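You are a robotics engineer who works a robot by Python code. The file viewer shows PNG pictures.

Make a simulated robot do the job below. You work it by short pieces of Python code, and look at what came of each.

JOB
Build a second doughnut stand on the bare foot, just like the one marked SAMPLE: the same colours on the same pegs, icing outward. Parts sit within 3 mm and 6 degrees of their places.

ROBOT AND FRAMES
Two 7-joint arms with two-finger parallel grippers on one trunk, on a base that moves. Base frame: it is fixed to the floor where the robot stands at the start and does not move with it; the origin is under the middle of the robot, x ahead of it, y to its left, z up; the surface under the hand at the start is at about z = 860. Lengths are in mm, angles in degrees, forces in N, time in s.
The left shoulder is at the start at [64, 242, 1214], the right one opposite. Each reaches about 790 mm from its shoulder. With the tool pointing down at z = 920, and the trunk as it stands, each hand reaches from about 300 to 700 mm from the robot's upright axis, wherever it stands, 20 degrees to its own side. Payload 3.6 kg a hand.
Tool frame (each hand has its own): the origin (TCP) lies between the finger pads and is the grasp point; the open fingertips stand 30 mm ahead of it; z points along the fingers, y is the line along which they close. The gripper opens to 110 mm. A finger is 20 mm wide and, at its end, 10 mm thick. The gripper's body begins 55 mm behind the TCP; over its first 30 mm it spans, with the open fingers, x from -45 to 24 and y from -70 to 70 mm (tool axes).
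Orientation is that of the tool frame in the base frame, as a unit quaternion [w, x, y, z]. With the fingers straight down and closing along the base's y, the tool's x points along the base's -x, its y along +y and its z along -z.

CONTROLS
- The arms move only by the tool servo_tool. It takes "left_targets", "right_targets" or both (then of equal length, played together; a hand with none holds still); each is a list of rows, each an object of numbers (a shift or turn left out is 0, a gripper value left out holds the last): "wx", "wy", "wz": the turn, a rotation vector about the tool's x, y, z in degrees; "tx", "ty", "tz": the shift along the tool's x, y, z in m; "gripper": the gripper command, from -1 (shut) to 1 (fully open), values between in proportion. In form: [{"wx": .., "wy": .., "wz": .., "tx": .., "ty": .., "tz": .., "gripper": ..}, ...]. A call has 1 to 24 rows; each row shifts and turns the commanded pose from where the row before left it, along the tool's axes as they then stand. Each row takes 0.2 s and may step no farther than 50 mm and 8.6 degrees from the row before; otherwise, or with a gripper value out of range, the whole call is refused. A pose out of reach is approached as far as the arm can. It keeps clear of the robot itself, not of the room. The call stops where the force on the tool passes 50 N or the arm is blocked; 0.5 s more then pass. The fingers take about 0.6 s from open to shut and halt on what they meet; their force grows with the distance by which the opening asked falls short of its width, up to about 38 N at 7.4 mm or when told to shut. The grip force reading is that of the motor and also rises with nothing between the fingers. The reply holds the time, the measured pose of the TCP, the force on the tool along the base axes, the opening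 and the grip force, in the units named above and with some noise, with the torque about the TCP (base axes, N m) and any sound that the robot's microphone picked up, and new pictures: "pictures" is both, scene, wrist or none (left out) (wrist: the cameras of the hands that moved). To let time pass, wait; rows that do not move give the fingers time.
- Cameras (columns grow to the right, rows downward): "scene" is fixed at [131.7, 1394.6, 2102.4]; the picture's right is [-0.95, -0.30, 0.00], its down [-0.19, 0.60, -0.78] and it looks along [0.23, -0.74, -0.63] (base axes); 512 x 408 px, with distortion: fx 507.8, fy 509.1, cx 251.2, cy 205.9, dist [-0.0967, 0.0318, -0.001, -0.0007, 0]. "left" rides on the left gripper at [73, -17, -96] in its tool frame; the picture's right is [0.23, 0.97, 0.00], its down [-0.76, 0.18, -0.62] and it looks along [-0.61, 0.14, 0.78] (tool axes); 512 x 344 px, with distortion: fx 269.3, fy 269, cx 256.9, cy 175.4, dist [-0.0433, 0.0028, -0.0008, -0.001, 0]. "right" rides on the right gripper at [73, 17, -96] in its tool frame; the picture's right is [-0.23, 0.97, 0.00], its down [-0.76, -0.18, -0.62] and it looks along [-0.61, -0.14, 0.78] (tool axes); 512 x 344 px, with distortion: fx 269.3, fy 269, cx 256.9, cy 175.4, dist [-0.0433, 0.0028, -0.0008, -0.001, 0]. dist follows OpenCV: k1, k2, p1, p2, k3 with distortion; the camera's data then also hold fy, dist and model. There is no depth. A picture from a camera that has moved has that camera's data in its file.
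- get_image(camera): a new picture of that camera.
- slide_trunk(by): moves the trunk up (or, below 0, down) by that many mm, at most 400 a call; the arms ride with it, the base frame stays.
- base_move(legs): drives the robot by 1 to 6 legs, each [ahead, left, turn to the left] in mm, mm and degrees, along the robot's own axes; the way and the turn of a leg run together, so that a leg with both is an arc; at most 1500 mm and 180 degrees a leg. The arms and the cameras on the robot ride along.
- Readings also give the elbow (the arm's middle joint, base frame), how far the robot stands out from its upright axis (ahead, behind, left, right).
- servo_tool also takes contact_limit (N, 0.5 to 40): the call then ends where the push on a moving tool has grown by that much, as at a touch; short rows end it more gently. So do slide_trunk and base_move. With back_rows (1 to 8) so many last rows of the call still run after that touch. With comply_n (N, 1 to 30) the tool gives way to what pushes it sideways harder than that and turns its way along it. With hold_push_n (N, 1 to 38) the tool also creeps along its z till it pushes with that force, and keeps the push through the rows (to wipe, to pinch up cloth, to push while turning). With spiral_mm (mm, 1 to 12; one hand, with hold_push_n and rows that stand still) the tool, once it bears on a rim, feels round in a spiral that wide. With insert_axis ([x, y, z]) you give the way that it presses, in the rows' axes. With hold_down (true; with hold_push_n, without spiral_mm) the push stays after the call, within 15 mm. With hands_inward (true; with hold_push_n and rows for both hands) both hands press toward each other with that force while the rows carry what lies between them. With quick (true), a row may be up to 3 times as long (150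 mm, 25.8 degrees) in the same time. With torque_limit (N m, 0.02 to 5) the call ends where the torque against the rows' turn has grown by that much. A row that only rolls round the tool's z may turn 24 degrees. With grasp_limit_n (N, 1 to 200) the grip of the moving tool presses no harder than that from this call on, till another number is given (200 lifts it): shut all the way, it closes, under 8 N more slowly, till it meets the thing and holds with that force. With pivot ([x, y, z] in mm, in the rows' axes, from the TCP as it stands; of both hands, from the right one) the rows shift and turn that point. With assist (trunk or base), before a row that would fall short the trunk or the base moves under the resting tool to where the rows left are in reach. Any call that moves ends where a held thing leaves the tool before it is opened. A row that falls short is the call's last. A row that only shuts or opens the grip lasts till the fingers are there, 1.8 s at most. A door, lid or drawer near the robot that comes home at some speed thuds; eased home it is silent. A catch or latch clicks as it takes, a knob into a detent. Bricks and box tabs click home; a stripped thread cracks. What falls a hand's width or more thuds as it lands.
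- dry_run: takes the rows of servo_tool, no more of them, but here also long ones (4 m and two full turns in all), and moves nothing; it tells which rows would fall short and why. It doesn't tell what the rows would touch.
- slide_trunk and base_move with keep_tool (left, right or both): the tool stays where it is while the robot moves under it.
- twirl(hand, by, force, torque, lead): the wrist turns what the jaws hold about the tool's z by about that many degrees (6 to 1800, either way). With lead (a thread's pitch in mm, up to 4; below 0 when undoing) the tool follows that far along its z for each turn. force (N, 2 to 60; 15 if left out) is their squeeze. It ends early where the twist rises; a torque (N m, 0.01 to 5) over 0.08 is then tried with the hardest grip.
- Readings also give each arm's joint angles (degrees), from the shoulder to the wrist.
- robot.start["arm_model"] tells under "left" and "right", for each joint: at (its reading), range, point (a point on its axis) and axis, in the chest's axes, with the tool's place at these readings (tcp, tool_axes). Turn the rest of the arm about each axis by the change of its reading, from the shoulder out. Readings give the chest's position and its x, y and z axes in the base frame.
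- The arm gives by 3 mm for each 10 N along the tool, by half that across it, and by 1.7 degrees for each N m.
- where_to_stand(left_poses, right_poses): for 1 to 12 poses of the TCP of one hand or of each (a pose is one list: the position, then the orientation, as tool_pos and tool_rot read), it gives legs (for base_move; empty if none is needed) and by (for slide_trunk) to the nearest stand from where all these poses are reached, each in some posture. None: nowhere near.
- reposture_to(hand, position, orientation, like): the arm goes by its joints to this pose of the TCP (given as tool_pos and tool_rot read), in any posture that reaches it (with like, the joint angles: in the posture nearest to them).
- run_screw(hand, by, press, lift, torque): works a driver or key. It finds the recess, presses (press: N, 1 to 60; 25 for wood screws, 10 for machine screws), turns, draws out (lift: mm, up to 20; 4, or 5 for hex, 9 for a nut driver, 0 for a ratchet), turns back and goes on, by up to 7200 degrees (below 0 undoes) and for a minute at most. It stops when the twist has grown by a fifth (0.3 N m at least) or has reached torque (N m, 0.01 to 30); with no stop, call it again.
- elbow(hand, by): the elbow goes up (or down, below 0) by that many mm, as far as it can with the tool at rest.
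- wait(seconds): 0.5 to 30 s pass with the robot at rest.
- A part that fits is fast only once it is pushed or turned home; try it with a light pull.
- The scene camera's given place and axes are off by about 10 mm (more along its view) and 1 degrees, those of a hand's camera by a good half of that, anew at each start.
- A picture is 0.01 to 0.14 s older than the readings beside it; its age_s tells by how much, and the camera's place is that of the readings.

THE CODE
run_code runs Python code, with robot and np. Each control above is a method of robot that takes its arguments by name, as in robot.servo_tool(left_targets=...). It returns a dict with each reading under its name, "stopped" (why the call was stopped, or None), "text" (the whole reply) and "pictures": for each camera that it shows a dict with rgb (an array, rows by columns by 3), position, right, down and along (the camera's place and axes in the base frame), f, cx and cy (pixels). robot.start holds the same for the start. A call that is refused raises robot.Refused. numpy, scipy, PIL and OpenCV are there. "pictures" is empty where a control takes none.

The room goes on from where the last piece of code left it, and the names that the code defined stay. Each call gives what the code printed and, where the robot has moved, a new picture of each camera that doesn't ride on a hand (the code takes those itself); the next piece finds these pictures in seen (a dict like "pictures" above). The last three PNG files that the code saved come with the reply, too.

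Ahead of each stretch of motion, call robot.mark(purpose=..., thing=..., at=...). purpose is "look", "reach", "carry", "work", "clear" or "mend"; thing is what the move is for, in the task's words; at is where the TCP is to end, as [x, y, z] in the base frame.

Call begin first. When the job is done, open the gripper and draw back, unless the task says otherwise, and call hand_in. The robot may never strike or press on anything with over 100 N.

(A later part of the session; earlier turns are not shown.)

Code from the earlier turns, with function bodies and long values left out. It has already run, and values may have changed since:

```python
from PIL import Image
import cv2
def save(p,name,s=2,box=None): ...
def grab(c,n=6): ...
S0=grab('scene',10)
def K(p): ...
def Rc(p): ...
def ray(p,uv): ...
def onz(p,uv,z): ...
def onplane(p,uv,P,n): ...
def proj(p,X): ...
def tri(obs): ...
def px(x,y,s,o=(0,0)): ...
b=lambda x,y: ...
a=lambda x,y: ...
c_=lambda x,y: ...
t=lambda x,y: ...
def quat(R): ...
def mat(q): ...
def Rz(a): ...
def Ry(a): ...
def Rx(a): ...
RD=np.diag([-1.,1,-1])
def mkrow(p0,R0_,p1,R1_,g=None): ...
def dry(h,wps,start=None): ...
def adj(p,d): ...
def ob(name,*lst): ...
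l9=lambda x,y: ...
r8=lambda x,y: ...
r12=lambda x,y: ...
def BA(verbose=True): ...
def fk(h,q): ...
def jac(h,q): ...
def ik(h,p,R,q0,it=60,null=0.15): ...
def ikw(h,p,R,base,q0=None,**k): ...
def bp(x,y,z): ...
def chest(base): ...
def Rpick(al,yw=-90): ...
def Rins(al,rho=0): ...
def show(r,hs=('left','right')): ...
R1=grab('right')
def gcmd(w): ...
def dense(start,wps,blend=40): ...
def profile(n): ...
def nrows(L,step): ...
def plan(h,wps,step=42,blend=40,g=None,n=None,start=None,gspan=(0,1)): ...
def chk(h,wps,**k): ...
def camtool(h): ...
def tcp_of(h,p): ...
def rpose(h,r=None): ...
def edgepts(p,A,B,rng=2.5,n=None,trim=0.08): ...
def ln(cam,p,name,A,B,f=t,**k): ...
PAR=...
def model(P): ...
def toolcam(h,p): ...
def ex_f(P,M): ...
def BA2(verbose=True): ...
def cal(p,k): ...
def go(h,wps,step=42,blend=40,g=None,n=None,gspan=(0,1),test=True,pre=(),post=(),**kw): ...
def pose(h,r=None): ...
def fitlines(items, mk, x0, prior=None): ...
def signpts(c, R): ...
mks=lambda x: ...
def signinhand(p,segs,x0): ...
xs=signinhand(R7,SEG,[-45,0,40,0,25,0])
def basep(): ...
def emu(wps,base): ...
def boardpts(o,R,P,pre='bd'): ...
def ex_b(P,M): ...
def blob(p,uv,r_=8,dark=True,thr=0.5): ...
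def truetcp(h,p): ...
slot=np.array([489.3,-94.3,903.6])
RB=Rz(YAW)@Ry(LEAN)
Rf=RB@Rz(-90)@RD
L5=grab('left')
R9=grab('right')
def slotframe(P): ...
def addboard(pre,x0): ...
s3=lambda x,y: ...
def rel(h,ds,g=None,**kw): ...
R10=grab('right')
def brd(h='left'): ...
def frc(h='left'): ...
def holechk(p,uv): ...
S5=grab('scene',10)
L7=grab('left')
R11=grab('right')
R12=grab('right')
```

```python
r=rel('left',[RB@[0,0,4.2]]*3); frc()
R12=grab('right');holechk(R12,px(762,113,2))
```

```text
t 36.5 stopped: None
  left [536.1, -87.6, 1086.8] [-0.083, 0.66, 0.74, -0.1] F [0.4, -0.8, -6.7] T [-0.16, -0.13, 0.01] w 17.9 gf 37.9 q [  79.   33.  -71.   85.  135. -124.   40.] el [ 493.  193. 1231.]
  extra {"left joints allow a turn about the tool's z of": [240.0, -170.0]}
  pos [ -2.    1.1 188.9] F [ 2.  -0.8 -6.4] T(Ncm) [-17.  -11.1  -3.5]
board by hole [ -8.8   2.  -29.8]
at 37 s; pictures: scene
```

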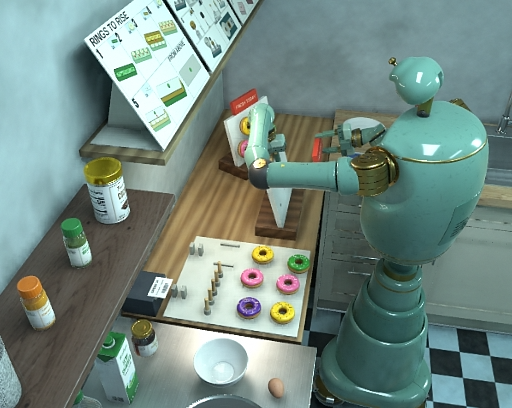

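```python
def samp(x):
    o=np.array([x[0],x[1],PAR['ftop']]);R=Rz(x[2]);M={}
    for a_,xx in (('F',PAR['ffront']),('B',PAR['fback'])):
        for b_,y in (('L',1),('R',-1)):
            M['f'+a_+b_]=o+R@[xx,y*PAR['fhl'],0];M['f'+a_+b_+'0']=M['f'+a_+b_]-[0,0,PAR['ftop']-PAR['zt']]
    R2_=R@Ry(x[3]);M.update(boardpts(o+R2_@[0,0,x[4]],R2_,PAR,'b'));return M
Sc=cal(S0,'s'); it=[]
for n,A,B in [('fFL0-fBL0',(140,885),(413,1002)),('fFL0-fFR0',(413,1002),(490,945)),('fFL0-fFR0',(760,735),(808,692)),('fBL-fBL0',(135,812),(140,885)),('fFR-fFR0',(812,615),(808,690)),('fFR-fBR',(730,582),(812,613)),
 ('bBLb-bTLb',(188,414),(305,855)),('bBR-bTR',(616,162),(675,420)),('bTR-bTRb',(585,157),(616,160)),('bTLb-bTRb',(188,410),(275,350)),('bTLb-bTRb',(537,190),(585,157)),('bTL-bTR',(305,355),(530,210))]:
    it.append((Sc,edgepts(S0,a(*A),a(*B),rng=1.5),*n.split('-')))
q=cal(R1,'r')
for n,A,B in [('fFL0-fFR0',(150,563),(227,585)),('fFL0-fBL0',(227,585),(230,725)),('bBLb-bTLb',(183,680),(12,992))]: it.append((q,edgepts(R1,t(*A),t(*B)),*n.split('-')))
q=cal(L5,'l')
for n,A,B in [('fFL0-fFR0',(975,625),(1042,583)),('fFL0-fBL0',(1042,583),(1215,735))]: it.append((q,edgepts(L5,t(*A),t(*B)),*n.split('-')))
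xS=fitlines(it,samp,[710,-413,-18,15,-32])
MS=samp(xS); print((proj(cal(R1,'r'),[MS['bTL'],MS['bTLb']])+.5)*3)
def overlay(p,q,box,s,segs=(),pts=(),name='a.png'):
    im=np.array(Image.fromarray(p['rgb']).crop(box).resize(((box[2]-box[0])*s,(box[3]-box[1])*s),Image.LANCZOS))
    f=lambda X_:((np.atleast_2d(proj(q,X_))+.5-box[:2])*s).round().astype(np.int32)
    for sgm in segs:
        sgm=np.array(sgm); 
        if len(sgm)==2: sgm=np.linspace(sgm[0],sgm[1],12)
        cv2.polylines(im,[f(sgm)],False,(0,0,255),1,cv2.LINE_AA)
    for X_ in pts: cv2.drawMarker(im,tuple(int(v) for v in f(X_)[0]),(255,0,0),cv2.MARKER_CROSS,14,1)
    Image.fromarray(im).save(name)
def circ(c,R,r_): th=np.linspace(0,2*np.pi,40); return c+r_*(np.outer(np.cos(th),R[:,1])+np.outer(np.sin(th),R[:,2]))
RSm=Rz(xS[2])@Ry(xS[3]); HN=['ll','lm','lr','ul','ur']
sg_=[(MS['bTL'],MS['bTR']),(MS['bTL'],MS['bBL']),(MS['bTR'],MS['bBR']),(MS['bTLb'],MS['bTRb']),(MS['fFL'],MS['fFR']),(MS['fFL'],MS['fBL'])]+[circ(MS['b'+k]-50*RSm[:,0],RSm,6) for k in HN]+[circ(MS['b'+k]+RSm@[-13,0,-6],RSm,39) for k in HN]
overlay(S0,Sc,(205,80,305,190),10,sg_); overlay(R1,cal(R1,'r'),(0,190,90,340),8,sg_,name='b.png')
```

```text
fFL0 fBL0 -0.11~0.10;   fFL0 fFR0 0.05~0.03;   fFL0 fFR0 0.22~0.09;   fBL fBL0 -0.07~0.05;   fFR fFR0 0.22~0.08;   fFR fBR -0.03~0.09;   bBLb bTLb -0.02~0.08;   bBR bTR -0.09~0.04;   bTR bTRb -0.05~0.03;   bTLb bTRb 0.10~0.09;   bTLb bTRb 0.35~0.07;   bTL bTR -0.44~0.05;   fFL0 fFR0 0.13~0.06;   fFL0 fBL0 0.16~0.33;   bBLb bTLb 0.29~0.06;   fFL0 fFR0 -0.13~0.11;   fFL0 fBL0 -0.20~0.10;
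 fit [ 707.5  -414.    -18.72   15.37  -34.3 ] +- [0.42 0.32 0.18 0.37 0.7 ]
[[  3.4 990.4]
 [ 14.5 992.7]]
at 37 s; pictures: a.png, b.png
```

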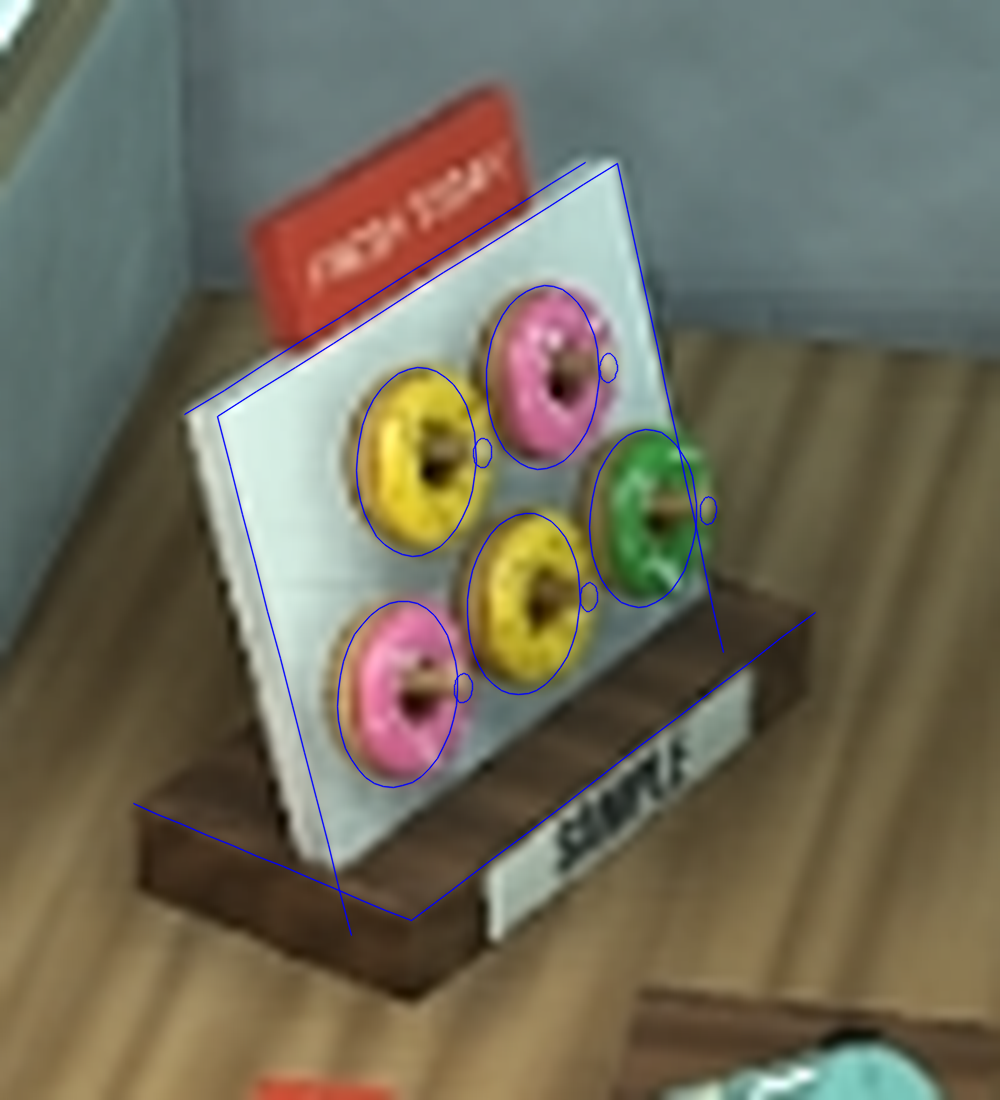

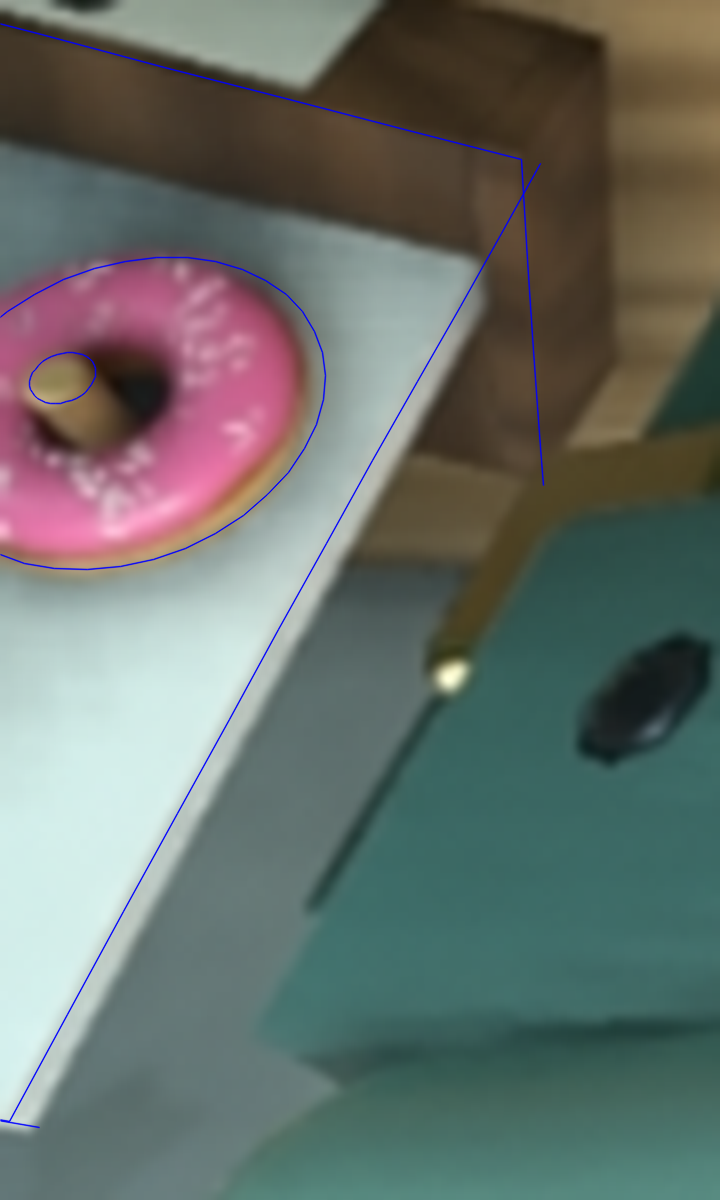

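```python
r=rel('left',[RB@[0,0,8]]*4); frc()
r=rel('left',[RB@[0,0,-4]]*9,contact_limit=14); frc()
R12=grab('right');holechk(R12,px(762,113,2))
```

```text
t 37.8 stopped: None
  left [545.5, -87.6, 1117.2] [-0.087, 0.66, 0.74, -0.095] F [0.8, 0.0, -6.1] T [0.01, -0.13, 0.02] w 17.9 gf 38.2 q [  84.   33.  -73.   82.  140. -128.   42.] el [ 498.  188. 1254.]
  extra {"left joints allow a turn about the tool's z of": [240.0, -170.0]}
  pos [ -0.9   0.4 221.3] F [ 2.3 -0.1 -5.7] T(Ncm) [ -1.  -13.    1.8]
t 39.1 stopped: stopped in row 4 (left hand): the force on the tool changed by as much as was asked; the commanded pose now lies on the row's line, as far along as the tool got
  left [543.3, -87.1, 1111.9] [-0.094, 0.659, 0.741, -0.095] F [-0.6, -0.8, -6.7] T [0.03, -0.14, -0.01] w 17.9 gf 37.9 q [  84.   33.  -73.   82.  140. -128.   41.] el [ 497.  189. 1254.]
  extra {"left joints allow a turn about the tool's z of": [240.0, -170.0], 'stopped in row 4 (left hand)': "the force on the tool changed by as much as was asked; the commanded pose now lies on the row's line, as far along as the tool got"}
  pos [ -1.7   0.3 215.1] F [ 1.1 -0.7 -6.6] T(Ncm) [  1.6 -14.3  -0.6]
board by hole [ -8.8   2.5 -35.6]
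at 39 s; pictures: scene
```

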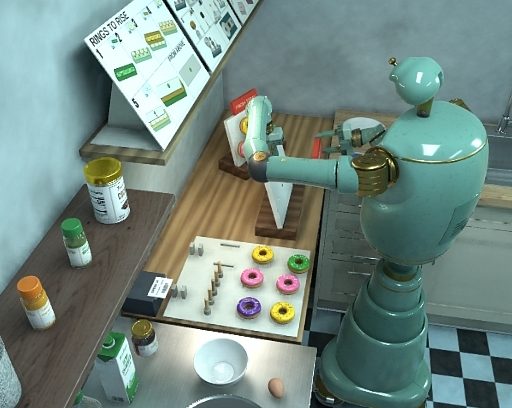

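```python
r=rel('left',[RB@[0,0,-4]]*10,contact_limit=38); frc()
R12=grab('right');holechk(R12,px(762,113,2)); save(R12,'a.png',2); print([l for l in r['text'].split('\n') if 'sound' in l or 'hear' in l])
```

```text
t 40.9 stopped: stopped in row 7 (left hand): the force on the tool changed by as much as was asked; the commanded pose now lies on the row's line, as far along as the tool got
  left [542.3, -88.0, 1108.7] [-0.085, 0.659, 0.741, -0.097] F [-0.6, 0.2, -5.1] T [0.0, -0.18, 0.01] w 17.8 gf 38.3 q [  83.   33.  -73.   83.  139. -126.   40.] el [ 496.  186. 1248.]
  extra {"left joints allow a turn about the tool's z of": [240.0, -170.0], 'stopped in row 7 (left hand)': "the force on the tool changed by as much as was asked; the commanded pose now lies on the row's line, as far along as the tool got"}
  pos [ -1.2  -0.1 212.1] F [ 0.8  0.3 -5.1] T(Ncm) [ -2.2 -17.9   0.4]
board by hole [ -8.8   3.3 -36.5]
[]
at 41 s; pictures: scene, a.png
```

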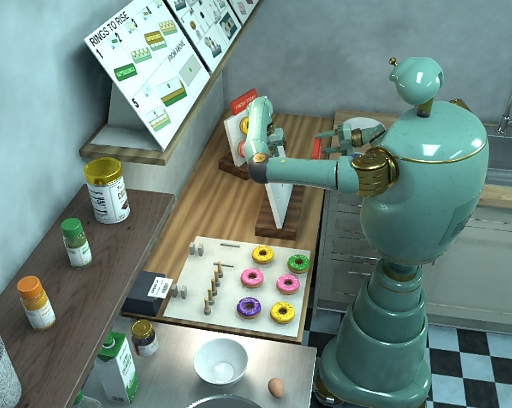

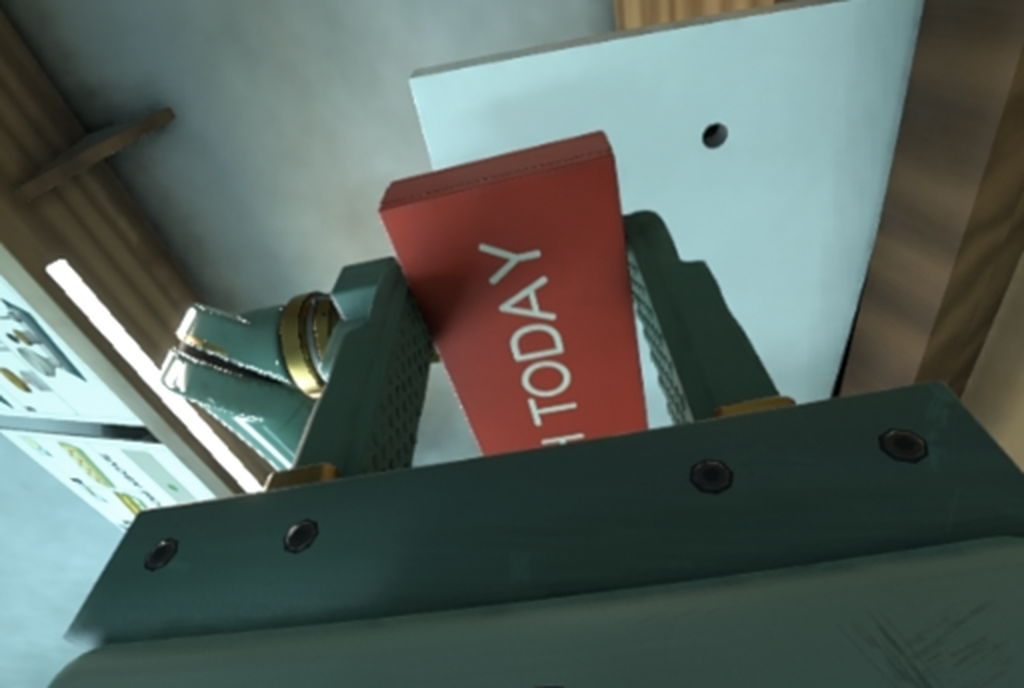

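```python
S6=grab('scene',10);L8=grab('left');save(S6,'a.png',8,(220,130,330,250));save(L8,'b.png',3);save(R12,'c.png',3)
```

```text
at 41 s; pictures: a.png, b.png, c.png
```

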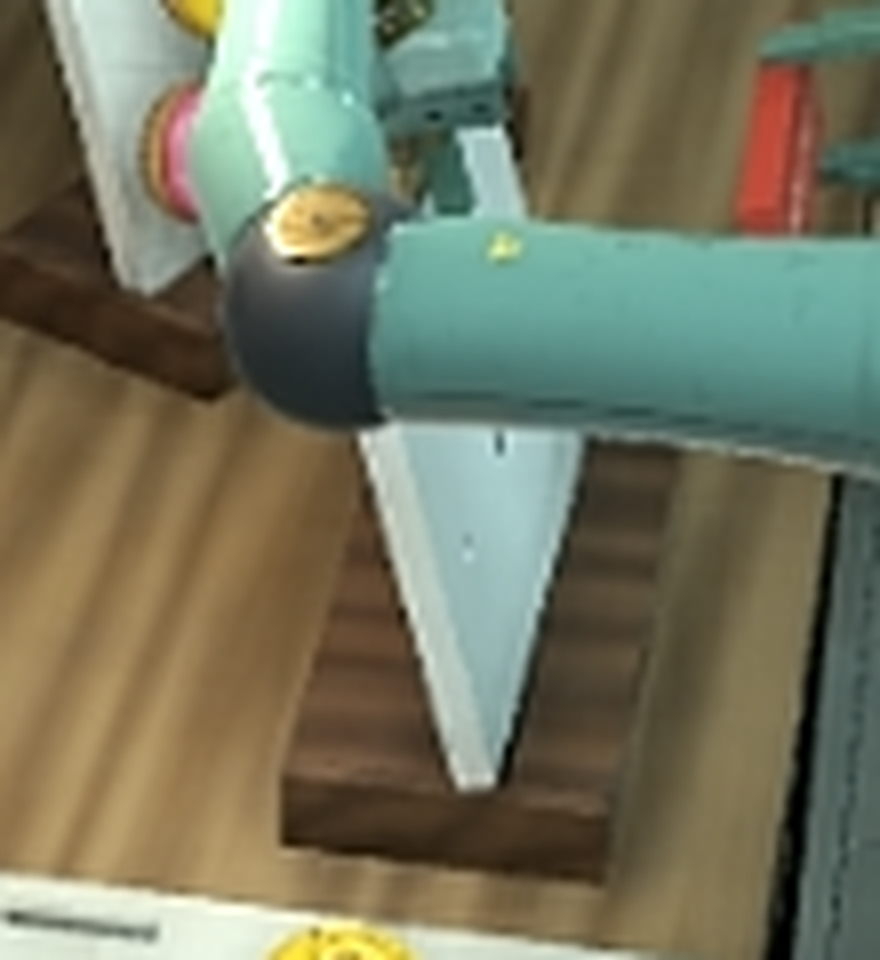

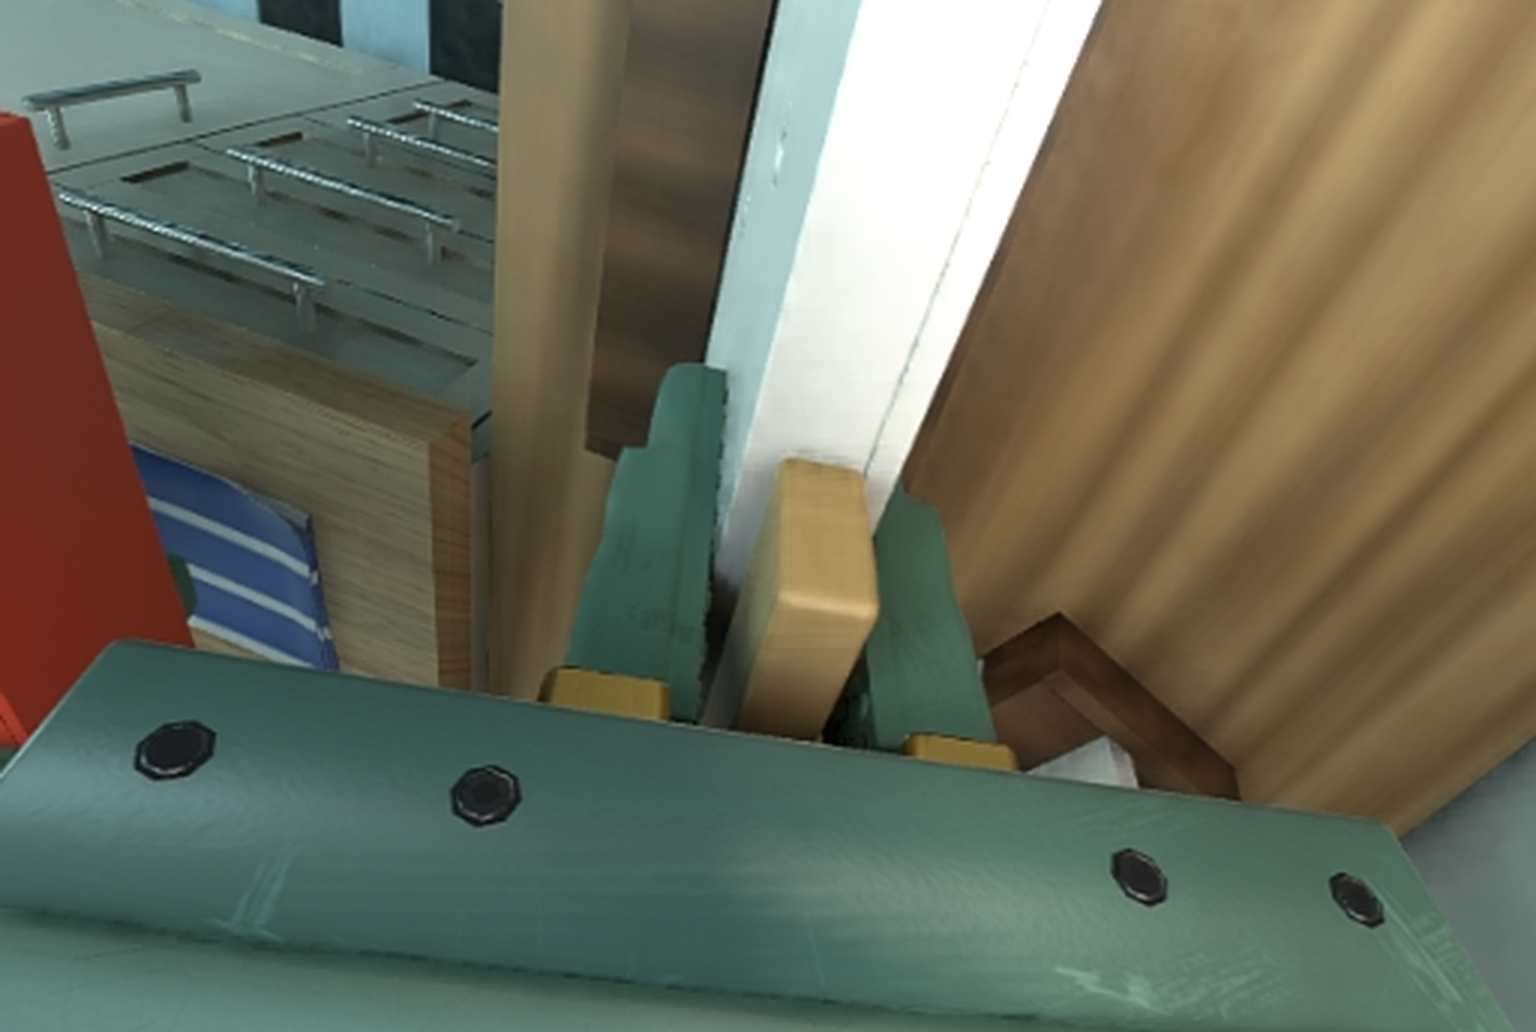

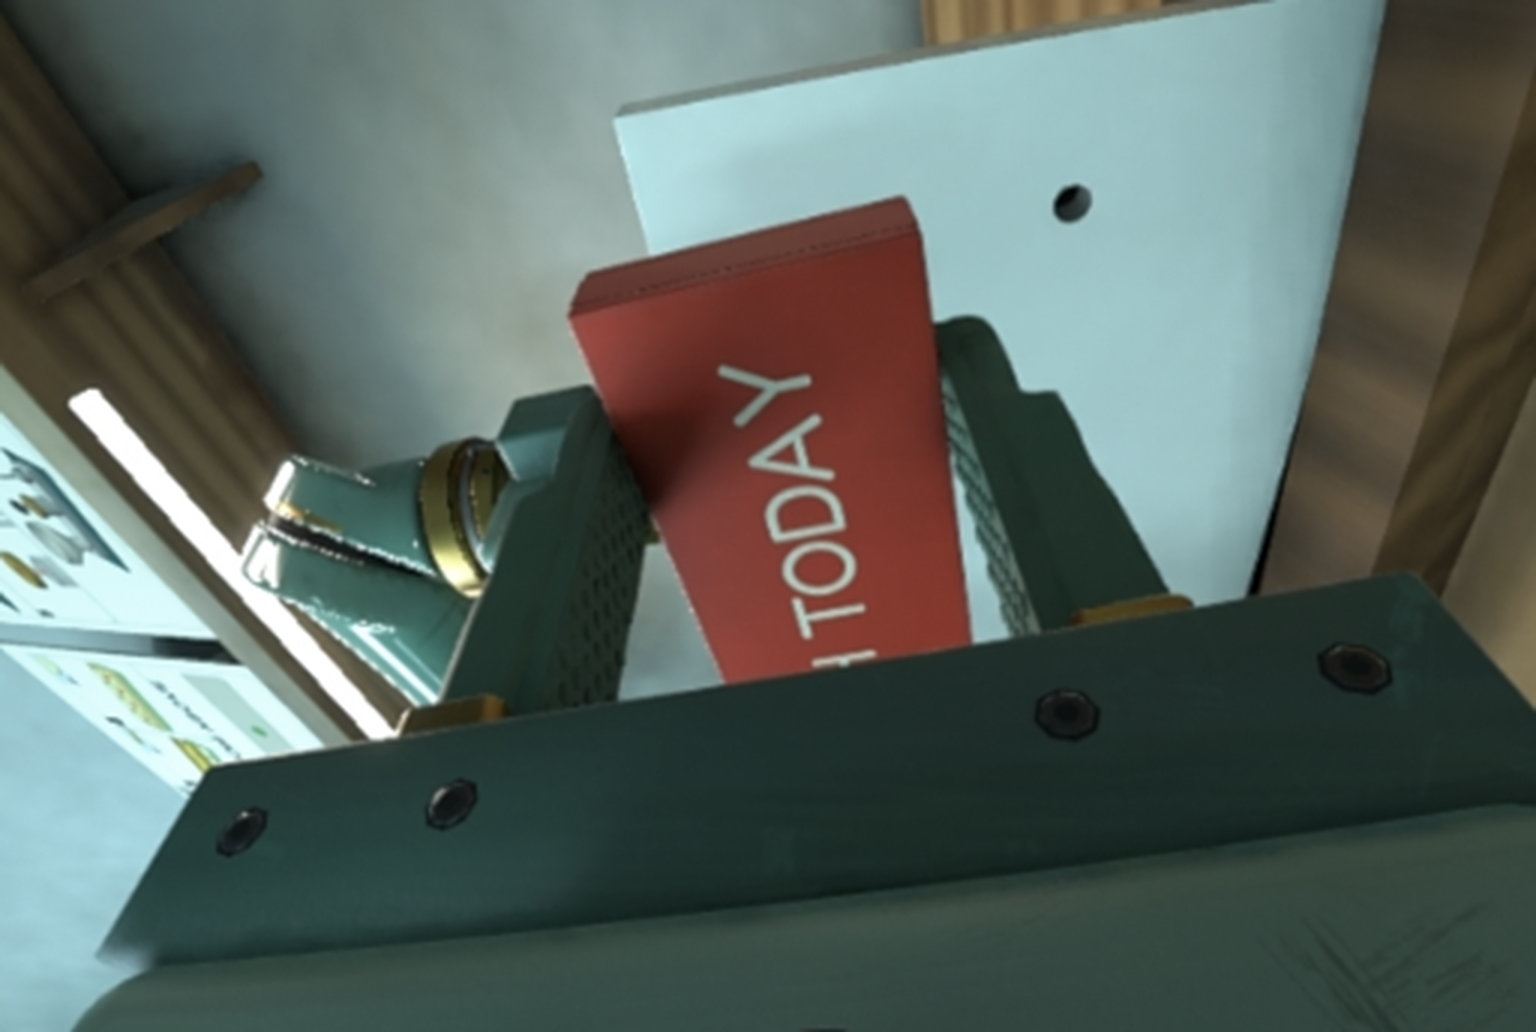

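```python
QR=cal(R9,'r')
def bfit(p,x0):
    mk=lambda x:boardpts(slot+RB@[0,x[0],x[1]],RB@Rx(x[2]),PAR,'b'); x=np.array(x0,float)
    for k in range(2):
        M=mk(x); hu=blob(p,proj(QR,M['blr']),12,thr=0.35)[0]
        A=proj(QR,M['bTR']*.95+M['bBR']*.05);B=proj(QR,M['bTR']*.35+M['bBR']*.65)
        e=edgepts(p,A,B,rng=1.5); w=np.array([RB.T@(onplane(QR,u,slot+RB@[-8.85,0,0],RB[:,0])-slot) for u in e])
        th=-np.degrees(np.arctan(np.polyfit(w[:,2],w[:,1],1)[0]))
        h_=RB.T@(onplane(QR,hu,slot+RB@[-8.85,0,0],RB[:,0])-slot)-Rx(th)@[0,-90,95.8]; x=np.array([h_[1],h_[2],th])
    with np.printoptions(precision=2): print('board y,z,roll',x)
    return x
x_ref=bfit(R11,[1,-32,0]); bfit(R10,[0.4,4.9,0]); x_now=bfit(R12,[12,-7,3])
p,R=pose('left'); th=x_ref[2]-x_now[2]
c0=slot+RB@[0,x_now[0],x_now[1]]; c1=slot+RB@[0,x_ref[0],2.5]; D=RB@Rx(th)@RB.T
robot.mark(purpose='mend',thing='board',at=list(slot+RB@[0,0,187]))
r=go('left',[(c1+D@(p-c0),D@R)],n=4); frc()
R13=grab('right'); bfit(R13,[1,2.5,0]); S7=grab('scene',10); save(S7,'a.png',16,(260,200,305,245))
```

```text
board y,z,roll [  1.17 -31.98   0.07]
board y,z,roll [0.55 5.02 0.11]
board y,z,roll [12.08 -4.32  3.18]
t 42.0 stopped: None
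  left [544.0, -86.6, 1117.6] [-0.067, 0.658, 0.741, -0.115] F [0.1, 0.0, -6.0] T [0.02, -0.19, -0.01] w 17.9 gf 38.1 q [  82.   35.  -71.   84.  138. -124.   39.] el [ 494.  200. 1246.]
  extra {"left joints allow a turn about the tool's z of": [240.0, -170.0]}
  pos [ -1.6   0.9 220.9] F [ 1.6 -0.  -5.8] T(Ncm) [  0.1 -19.1  -1. ]
board y,z,roll [4.18 4.07 0.38]
at 42 s; pictures: scene, a.png
```

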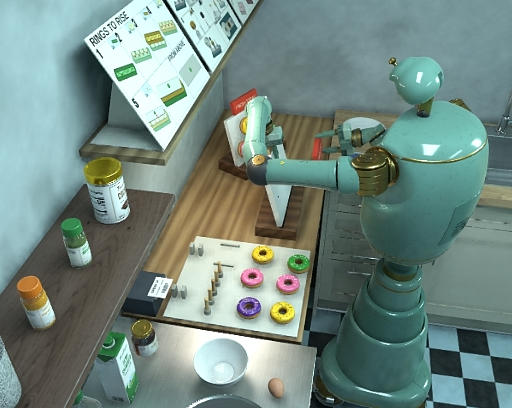

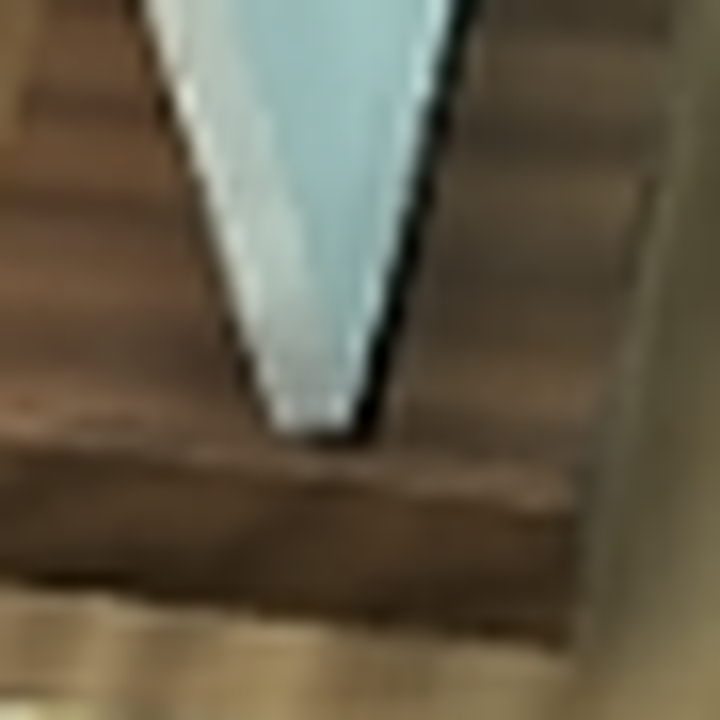

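```python
r=rel('left',[RB@[-0.4,-2.2,-2.5]]); frc()
R13=grab('right'); x_=bfit(R13,[1,1.5,0])
if abs(x_[0]-x_ref[0])<0.9:
    r=rel('left',[RB@[0,0,-4]]*10,contact_limit=9); frc()
    R14=grab('right'); save(R14,'a.png',2); bfit(R14,[1,brd()[2]-218,0])
```

```text
t 42.5 stopped: None
  left [544.9, -88.2, 1114.8] [-0.068, 0.657, 0.742, -0.114] F [0.2, 0.1, -5.5] T [-0.01, -0.15, 0.02] w 17.9 gf 38.2 q [  82.   34.  -71.   84.  138. -124.   39.] el [ 498.  196. 1250.]
  extra {"left joints allow a turn about the tool's z of": [240.0, -170.0]}
  pos [ -0.4  -1.2 218.2] F [ 1.6  0.1 -5.3] T(Ncm) [ -3.1 -14.8   1.2]
board y,z,roll [1.66 1.34 0.44]
t 45.2 stopped: stopped in row 10 (left hand): the force on the tool changed by as much as was asked; the commanded pose now lies on the row's line, as far along as the tool got
  left [535.6, -89.3, 1082.5] [-0.064, 0.657, 0.742, -0.115] F [0.2, -0.3, -4.8] T [-0.08, -0.24, 0.09] w 17.9 gf 37.9 q [  78.   34.  -70.   86.  132. -120.   38.] el [ 491.  198. 1229.]
  extra {"left joints allow a turn about the tool's z of": [240.0, -180.0], 'stopped in row 10 (left hand)': "the force on the tool changed by as much as was asked; the commanded pose now lies on the row's line, as far along as the tool got"}
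  pos [ -1.8  -1.6 184.8] F [ 1.4 -0.3 -4.6] T(Ncm) [-12.7 -22.9   5.9]
board y,z,roll [  0.9  -30.81   0.58]
at 45 s; pictures: scene, a.png
```

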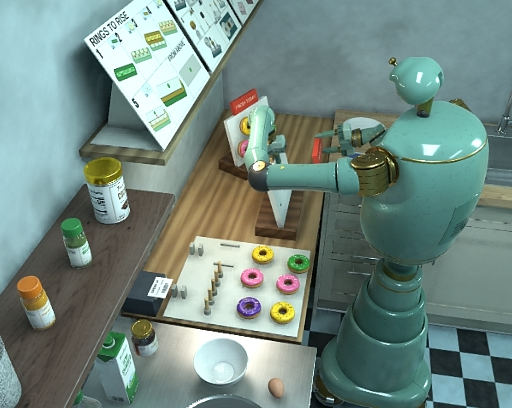

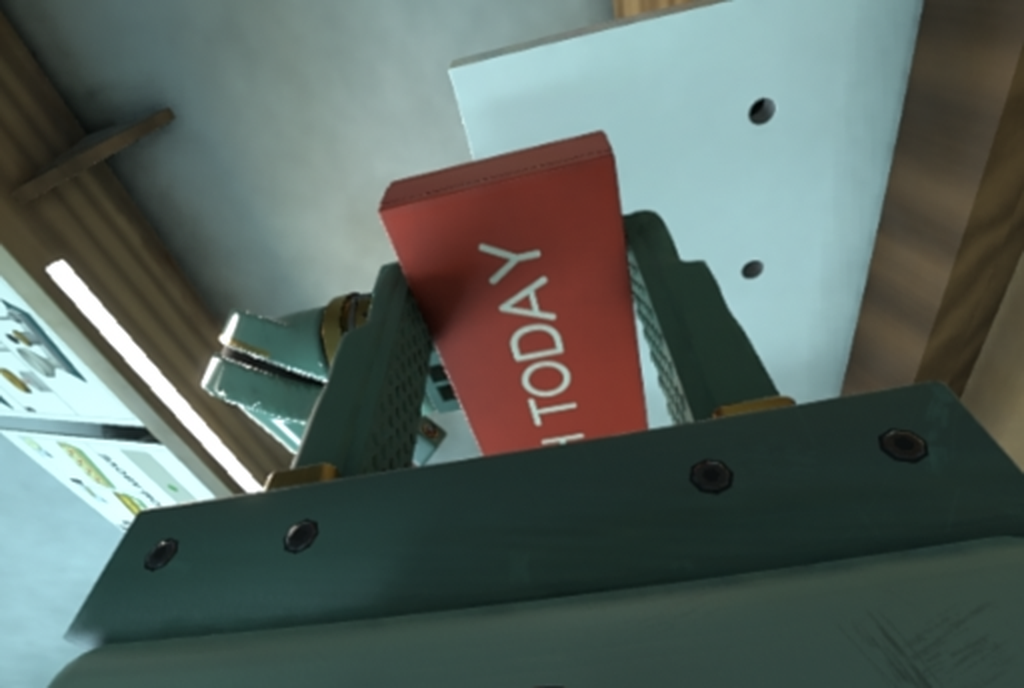

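```python
robot.mark(purpose='work',thing='board',at=list(slot+RB@[0,0,184]))
r=rel('left',[RB@[0,0,-4]]*4+[{}]); frc(); print(r['text'][:200])
R14=grab('right'); bfit(R14,[1,-32,0])
r=rel('left',[RB@[0,0,4.5]]*3+[{},{}]); frc()
R14=grab('right'); bfit(R14,[1,-32,0])
```

```text
t 46.4 stopped: None
  left [532.8, -89.9, 1082.7] [-0.062, 0.657, 0.742, -0.115] F [10.7, 1.7, 29.6] T [0.1, -0.09, -0.01] w 17.9 gf 38.2 q [  78.   34.  -70.   87.  132. -120.   38.] el [ 491.  198. 1229.]
  extra {"left joints allow a turn about the tool's z of": [230.0, -180.0]}
  pos [ -3.4  -1.2 184.4] F [ 2.8  0.5 31.4] T(Ncm) [  8.9 -10.1   1.3]
time_s: 46.4
left_tool_pos: [532.8, -89.9, 1082.7]
left_tool_rot: [-0.062, 0.657, 0.742, -0.115]
left_wrist_force: [10.7, 1.7, 29.6]
left_ft_torque: [0.1, -0.09, -0.01]
left_gripper_width: 17.9
left_f
board y,z,roll [ -0.19 -31.61   0.11]
t 47.5 stopped: None
  left [533.2, -90.0, 1082.6] [-0.064, 0.657, 0.742, -0.116] F [1.9, 2.7, -0.7] T [-0.17, -0.23, 0.1] w 17.9 gf 38.3 q [  78.   34.  -70.   87.  132. -120.   38.] el [ 490.  201. 1230.]
  extra {'left_mean force': [1.67, 2.95, -0.79], 'right_mean force': [0.24, 0.07, -0.77], "left joints allow a turn about the tool's z of": [240.0, -180.0]}
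  pos [ -3.1  -1.2 184.3] F [ 2.3  2.5 -0.1] T(Ncm) [-21.4 -20.9   4.6]
board y,z,roll [ -0.14 -32.3    0.08]
at 48 s; pictures: scene
```

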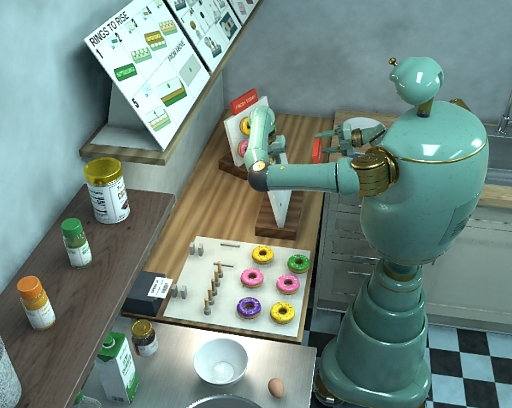

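```python
r=rel('left',[RB@[0,0,2.0]]*2+[{},{}]); frc()
R14=grab('right'); bfit(R14,[1,-32,0])
```

```text
t 48.4 stopped: None
  left [533.5, -90.9, 1085.0] [-0.066, 0.657, 0.742, -0.113] F [0.6, 0.1, -6.6] T [0.02, -0.29, 0.1] w 17.9 gf 37.9 q [  78.   34.  -71.   86.  132. -120.   38.] el [ 494.  200. 1230.]
  extra {'left_mean force': [0.94, -0.01, -5.58], 'right_mean force': [0.21, -0.1, -0.98], "left joints allow a turn about the tool's z of": [240.0, -180.0]}
  pos [ -3.7  -1.9 186.5] F [ 2.3  0.  -6.2] T(Ncm) [ -3.9 -29.    9.3]
board y,z,roll [  0.99 -30.9    0.58]
at 48 s; pictures: scene
```

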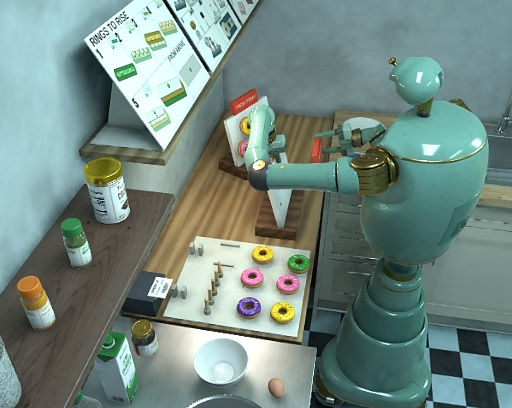

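```python
r=rel('left',[RB@[1,0.5,-4.5],{'gripper':gcmd(60)}]); frc()
pL=slot+RB@[0,0,285]
robot.mark(purpose='clear',thing='board',at=list(pL))
r=go('left',[(pL,Rf)],step=30); frc()
R15=grab('right'); bfit(R15,[1,-32,0]); L9=grab('left'); save(L9,'a.png',3); save(R15,'b.png',3)
Rh=RB@Ry(-90)@Rz(90)@RD@Ry(-1.0)
print(RB.T@Rh,brd('right'))
pR=slot+RB@[0,0,266]-Rh@xs[:3]
chk('right',[(pR+RB@[0,-112,0],Rh),(pR,Rh)],blend=18)
```

```text
t 49.1 stopped: None
  left [533.5, -89.8, 1079.9] [-0.066, 0.657, 0.742, -0.115] F [-0.1, 0.8, -0.2] T [0.01, 0.0, -0.01] w 59.6 gf 0.1 q [  78.   34.  -71.   86.  132. -120.   37.] el [ 492.  199. 1228.]
  extra {"left joints allow a turn about the tool's z of": [230.0, -180.0]}
  pos [ -1.9  -1.7 181.5] F [ 0.   0.8 -0.2] T(Ncm) [ 1.2 -0.1 -0.7]
t 50.7 stopped: None
  left [560.9, -87.4, 1180.5] [-0.085, 0.661, 0.739, -0.099] F [0.5, -0.8, 0.7] T [0.02, -0.01, 0.01] w 59.6 gf 0.0 q [  94.   32.  -77.   76.  151. -132.   42.] el [ 498.  183. 1301.]
  extra {"left joints allow a turn about the tool's z of": [240.0, -160.0]}
  pos [ -2.   -2.1 286.6] F [ 0.2 -0.9  0.8] T(Ncm) [ 1.5 -1.2  1.5]
board y,z,roll [ -0.15 -30.06   0.38]
[[ 0. -0.  1.]
 [-1.  0.  0.]
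 [-0. -1. -0.]] [-175.6 -113.3  179. ]
9 rows: every row is in reach
at 51 s; pictures: scene, a.png, b.png
```

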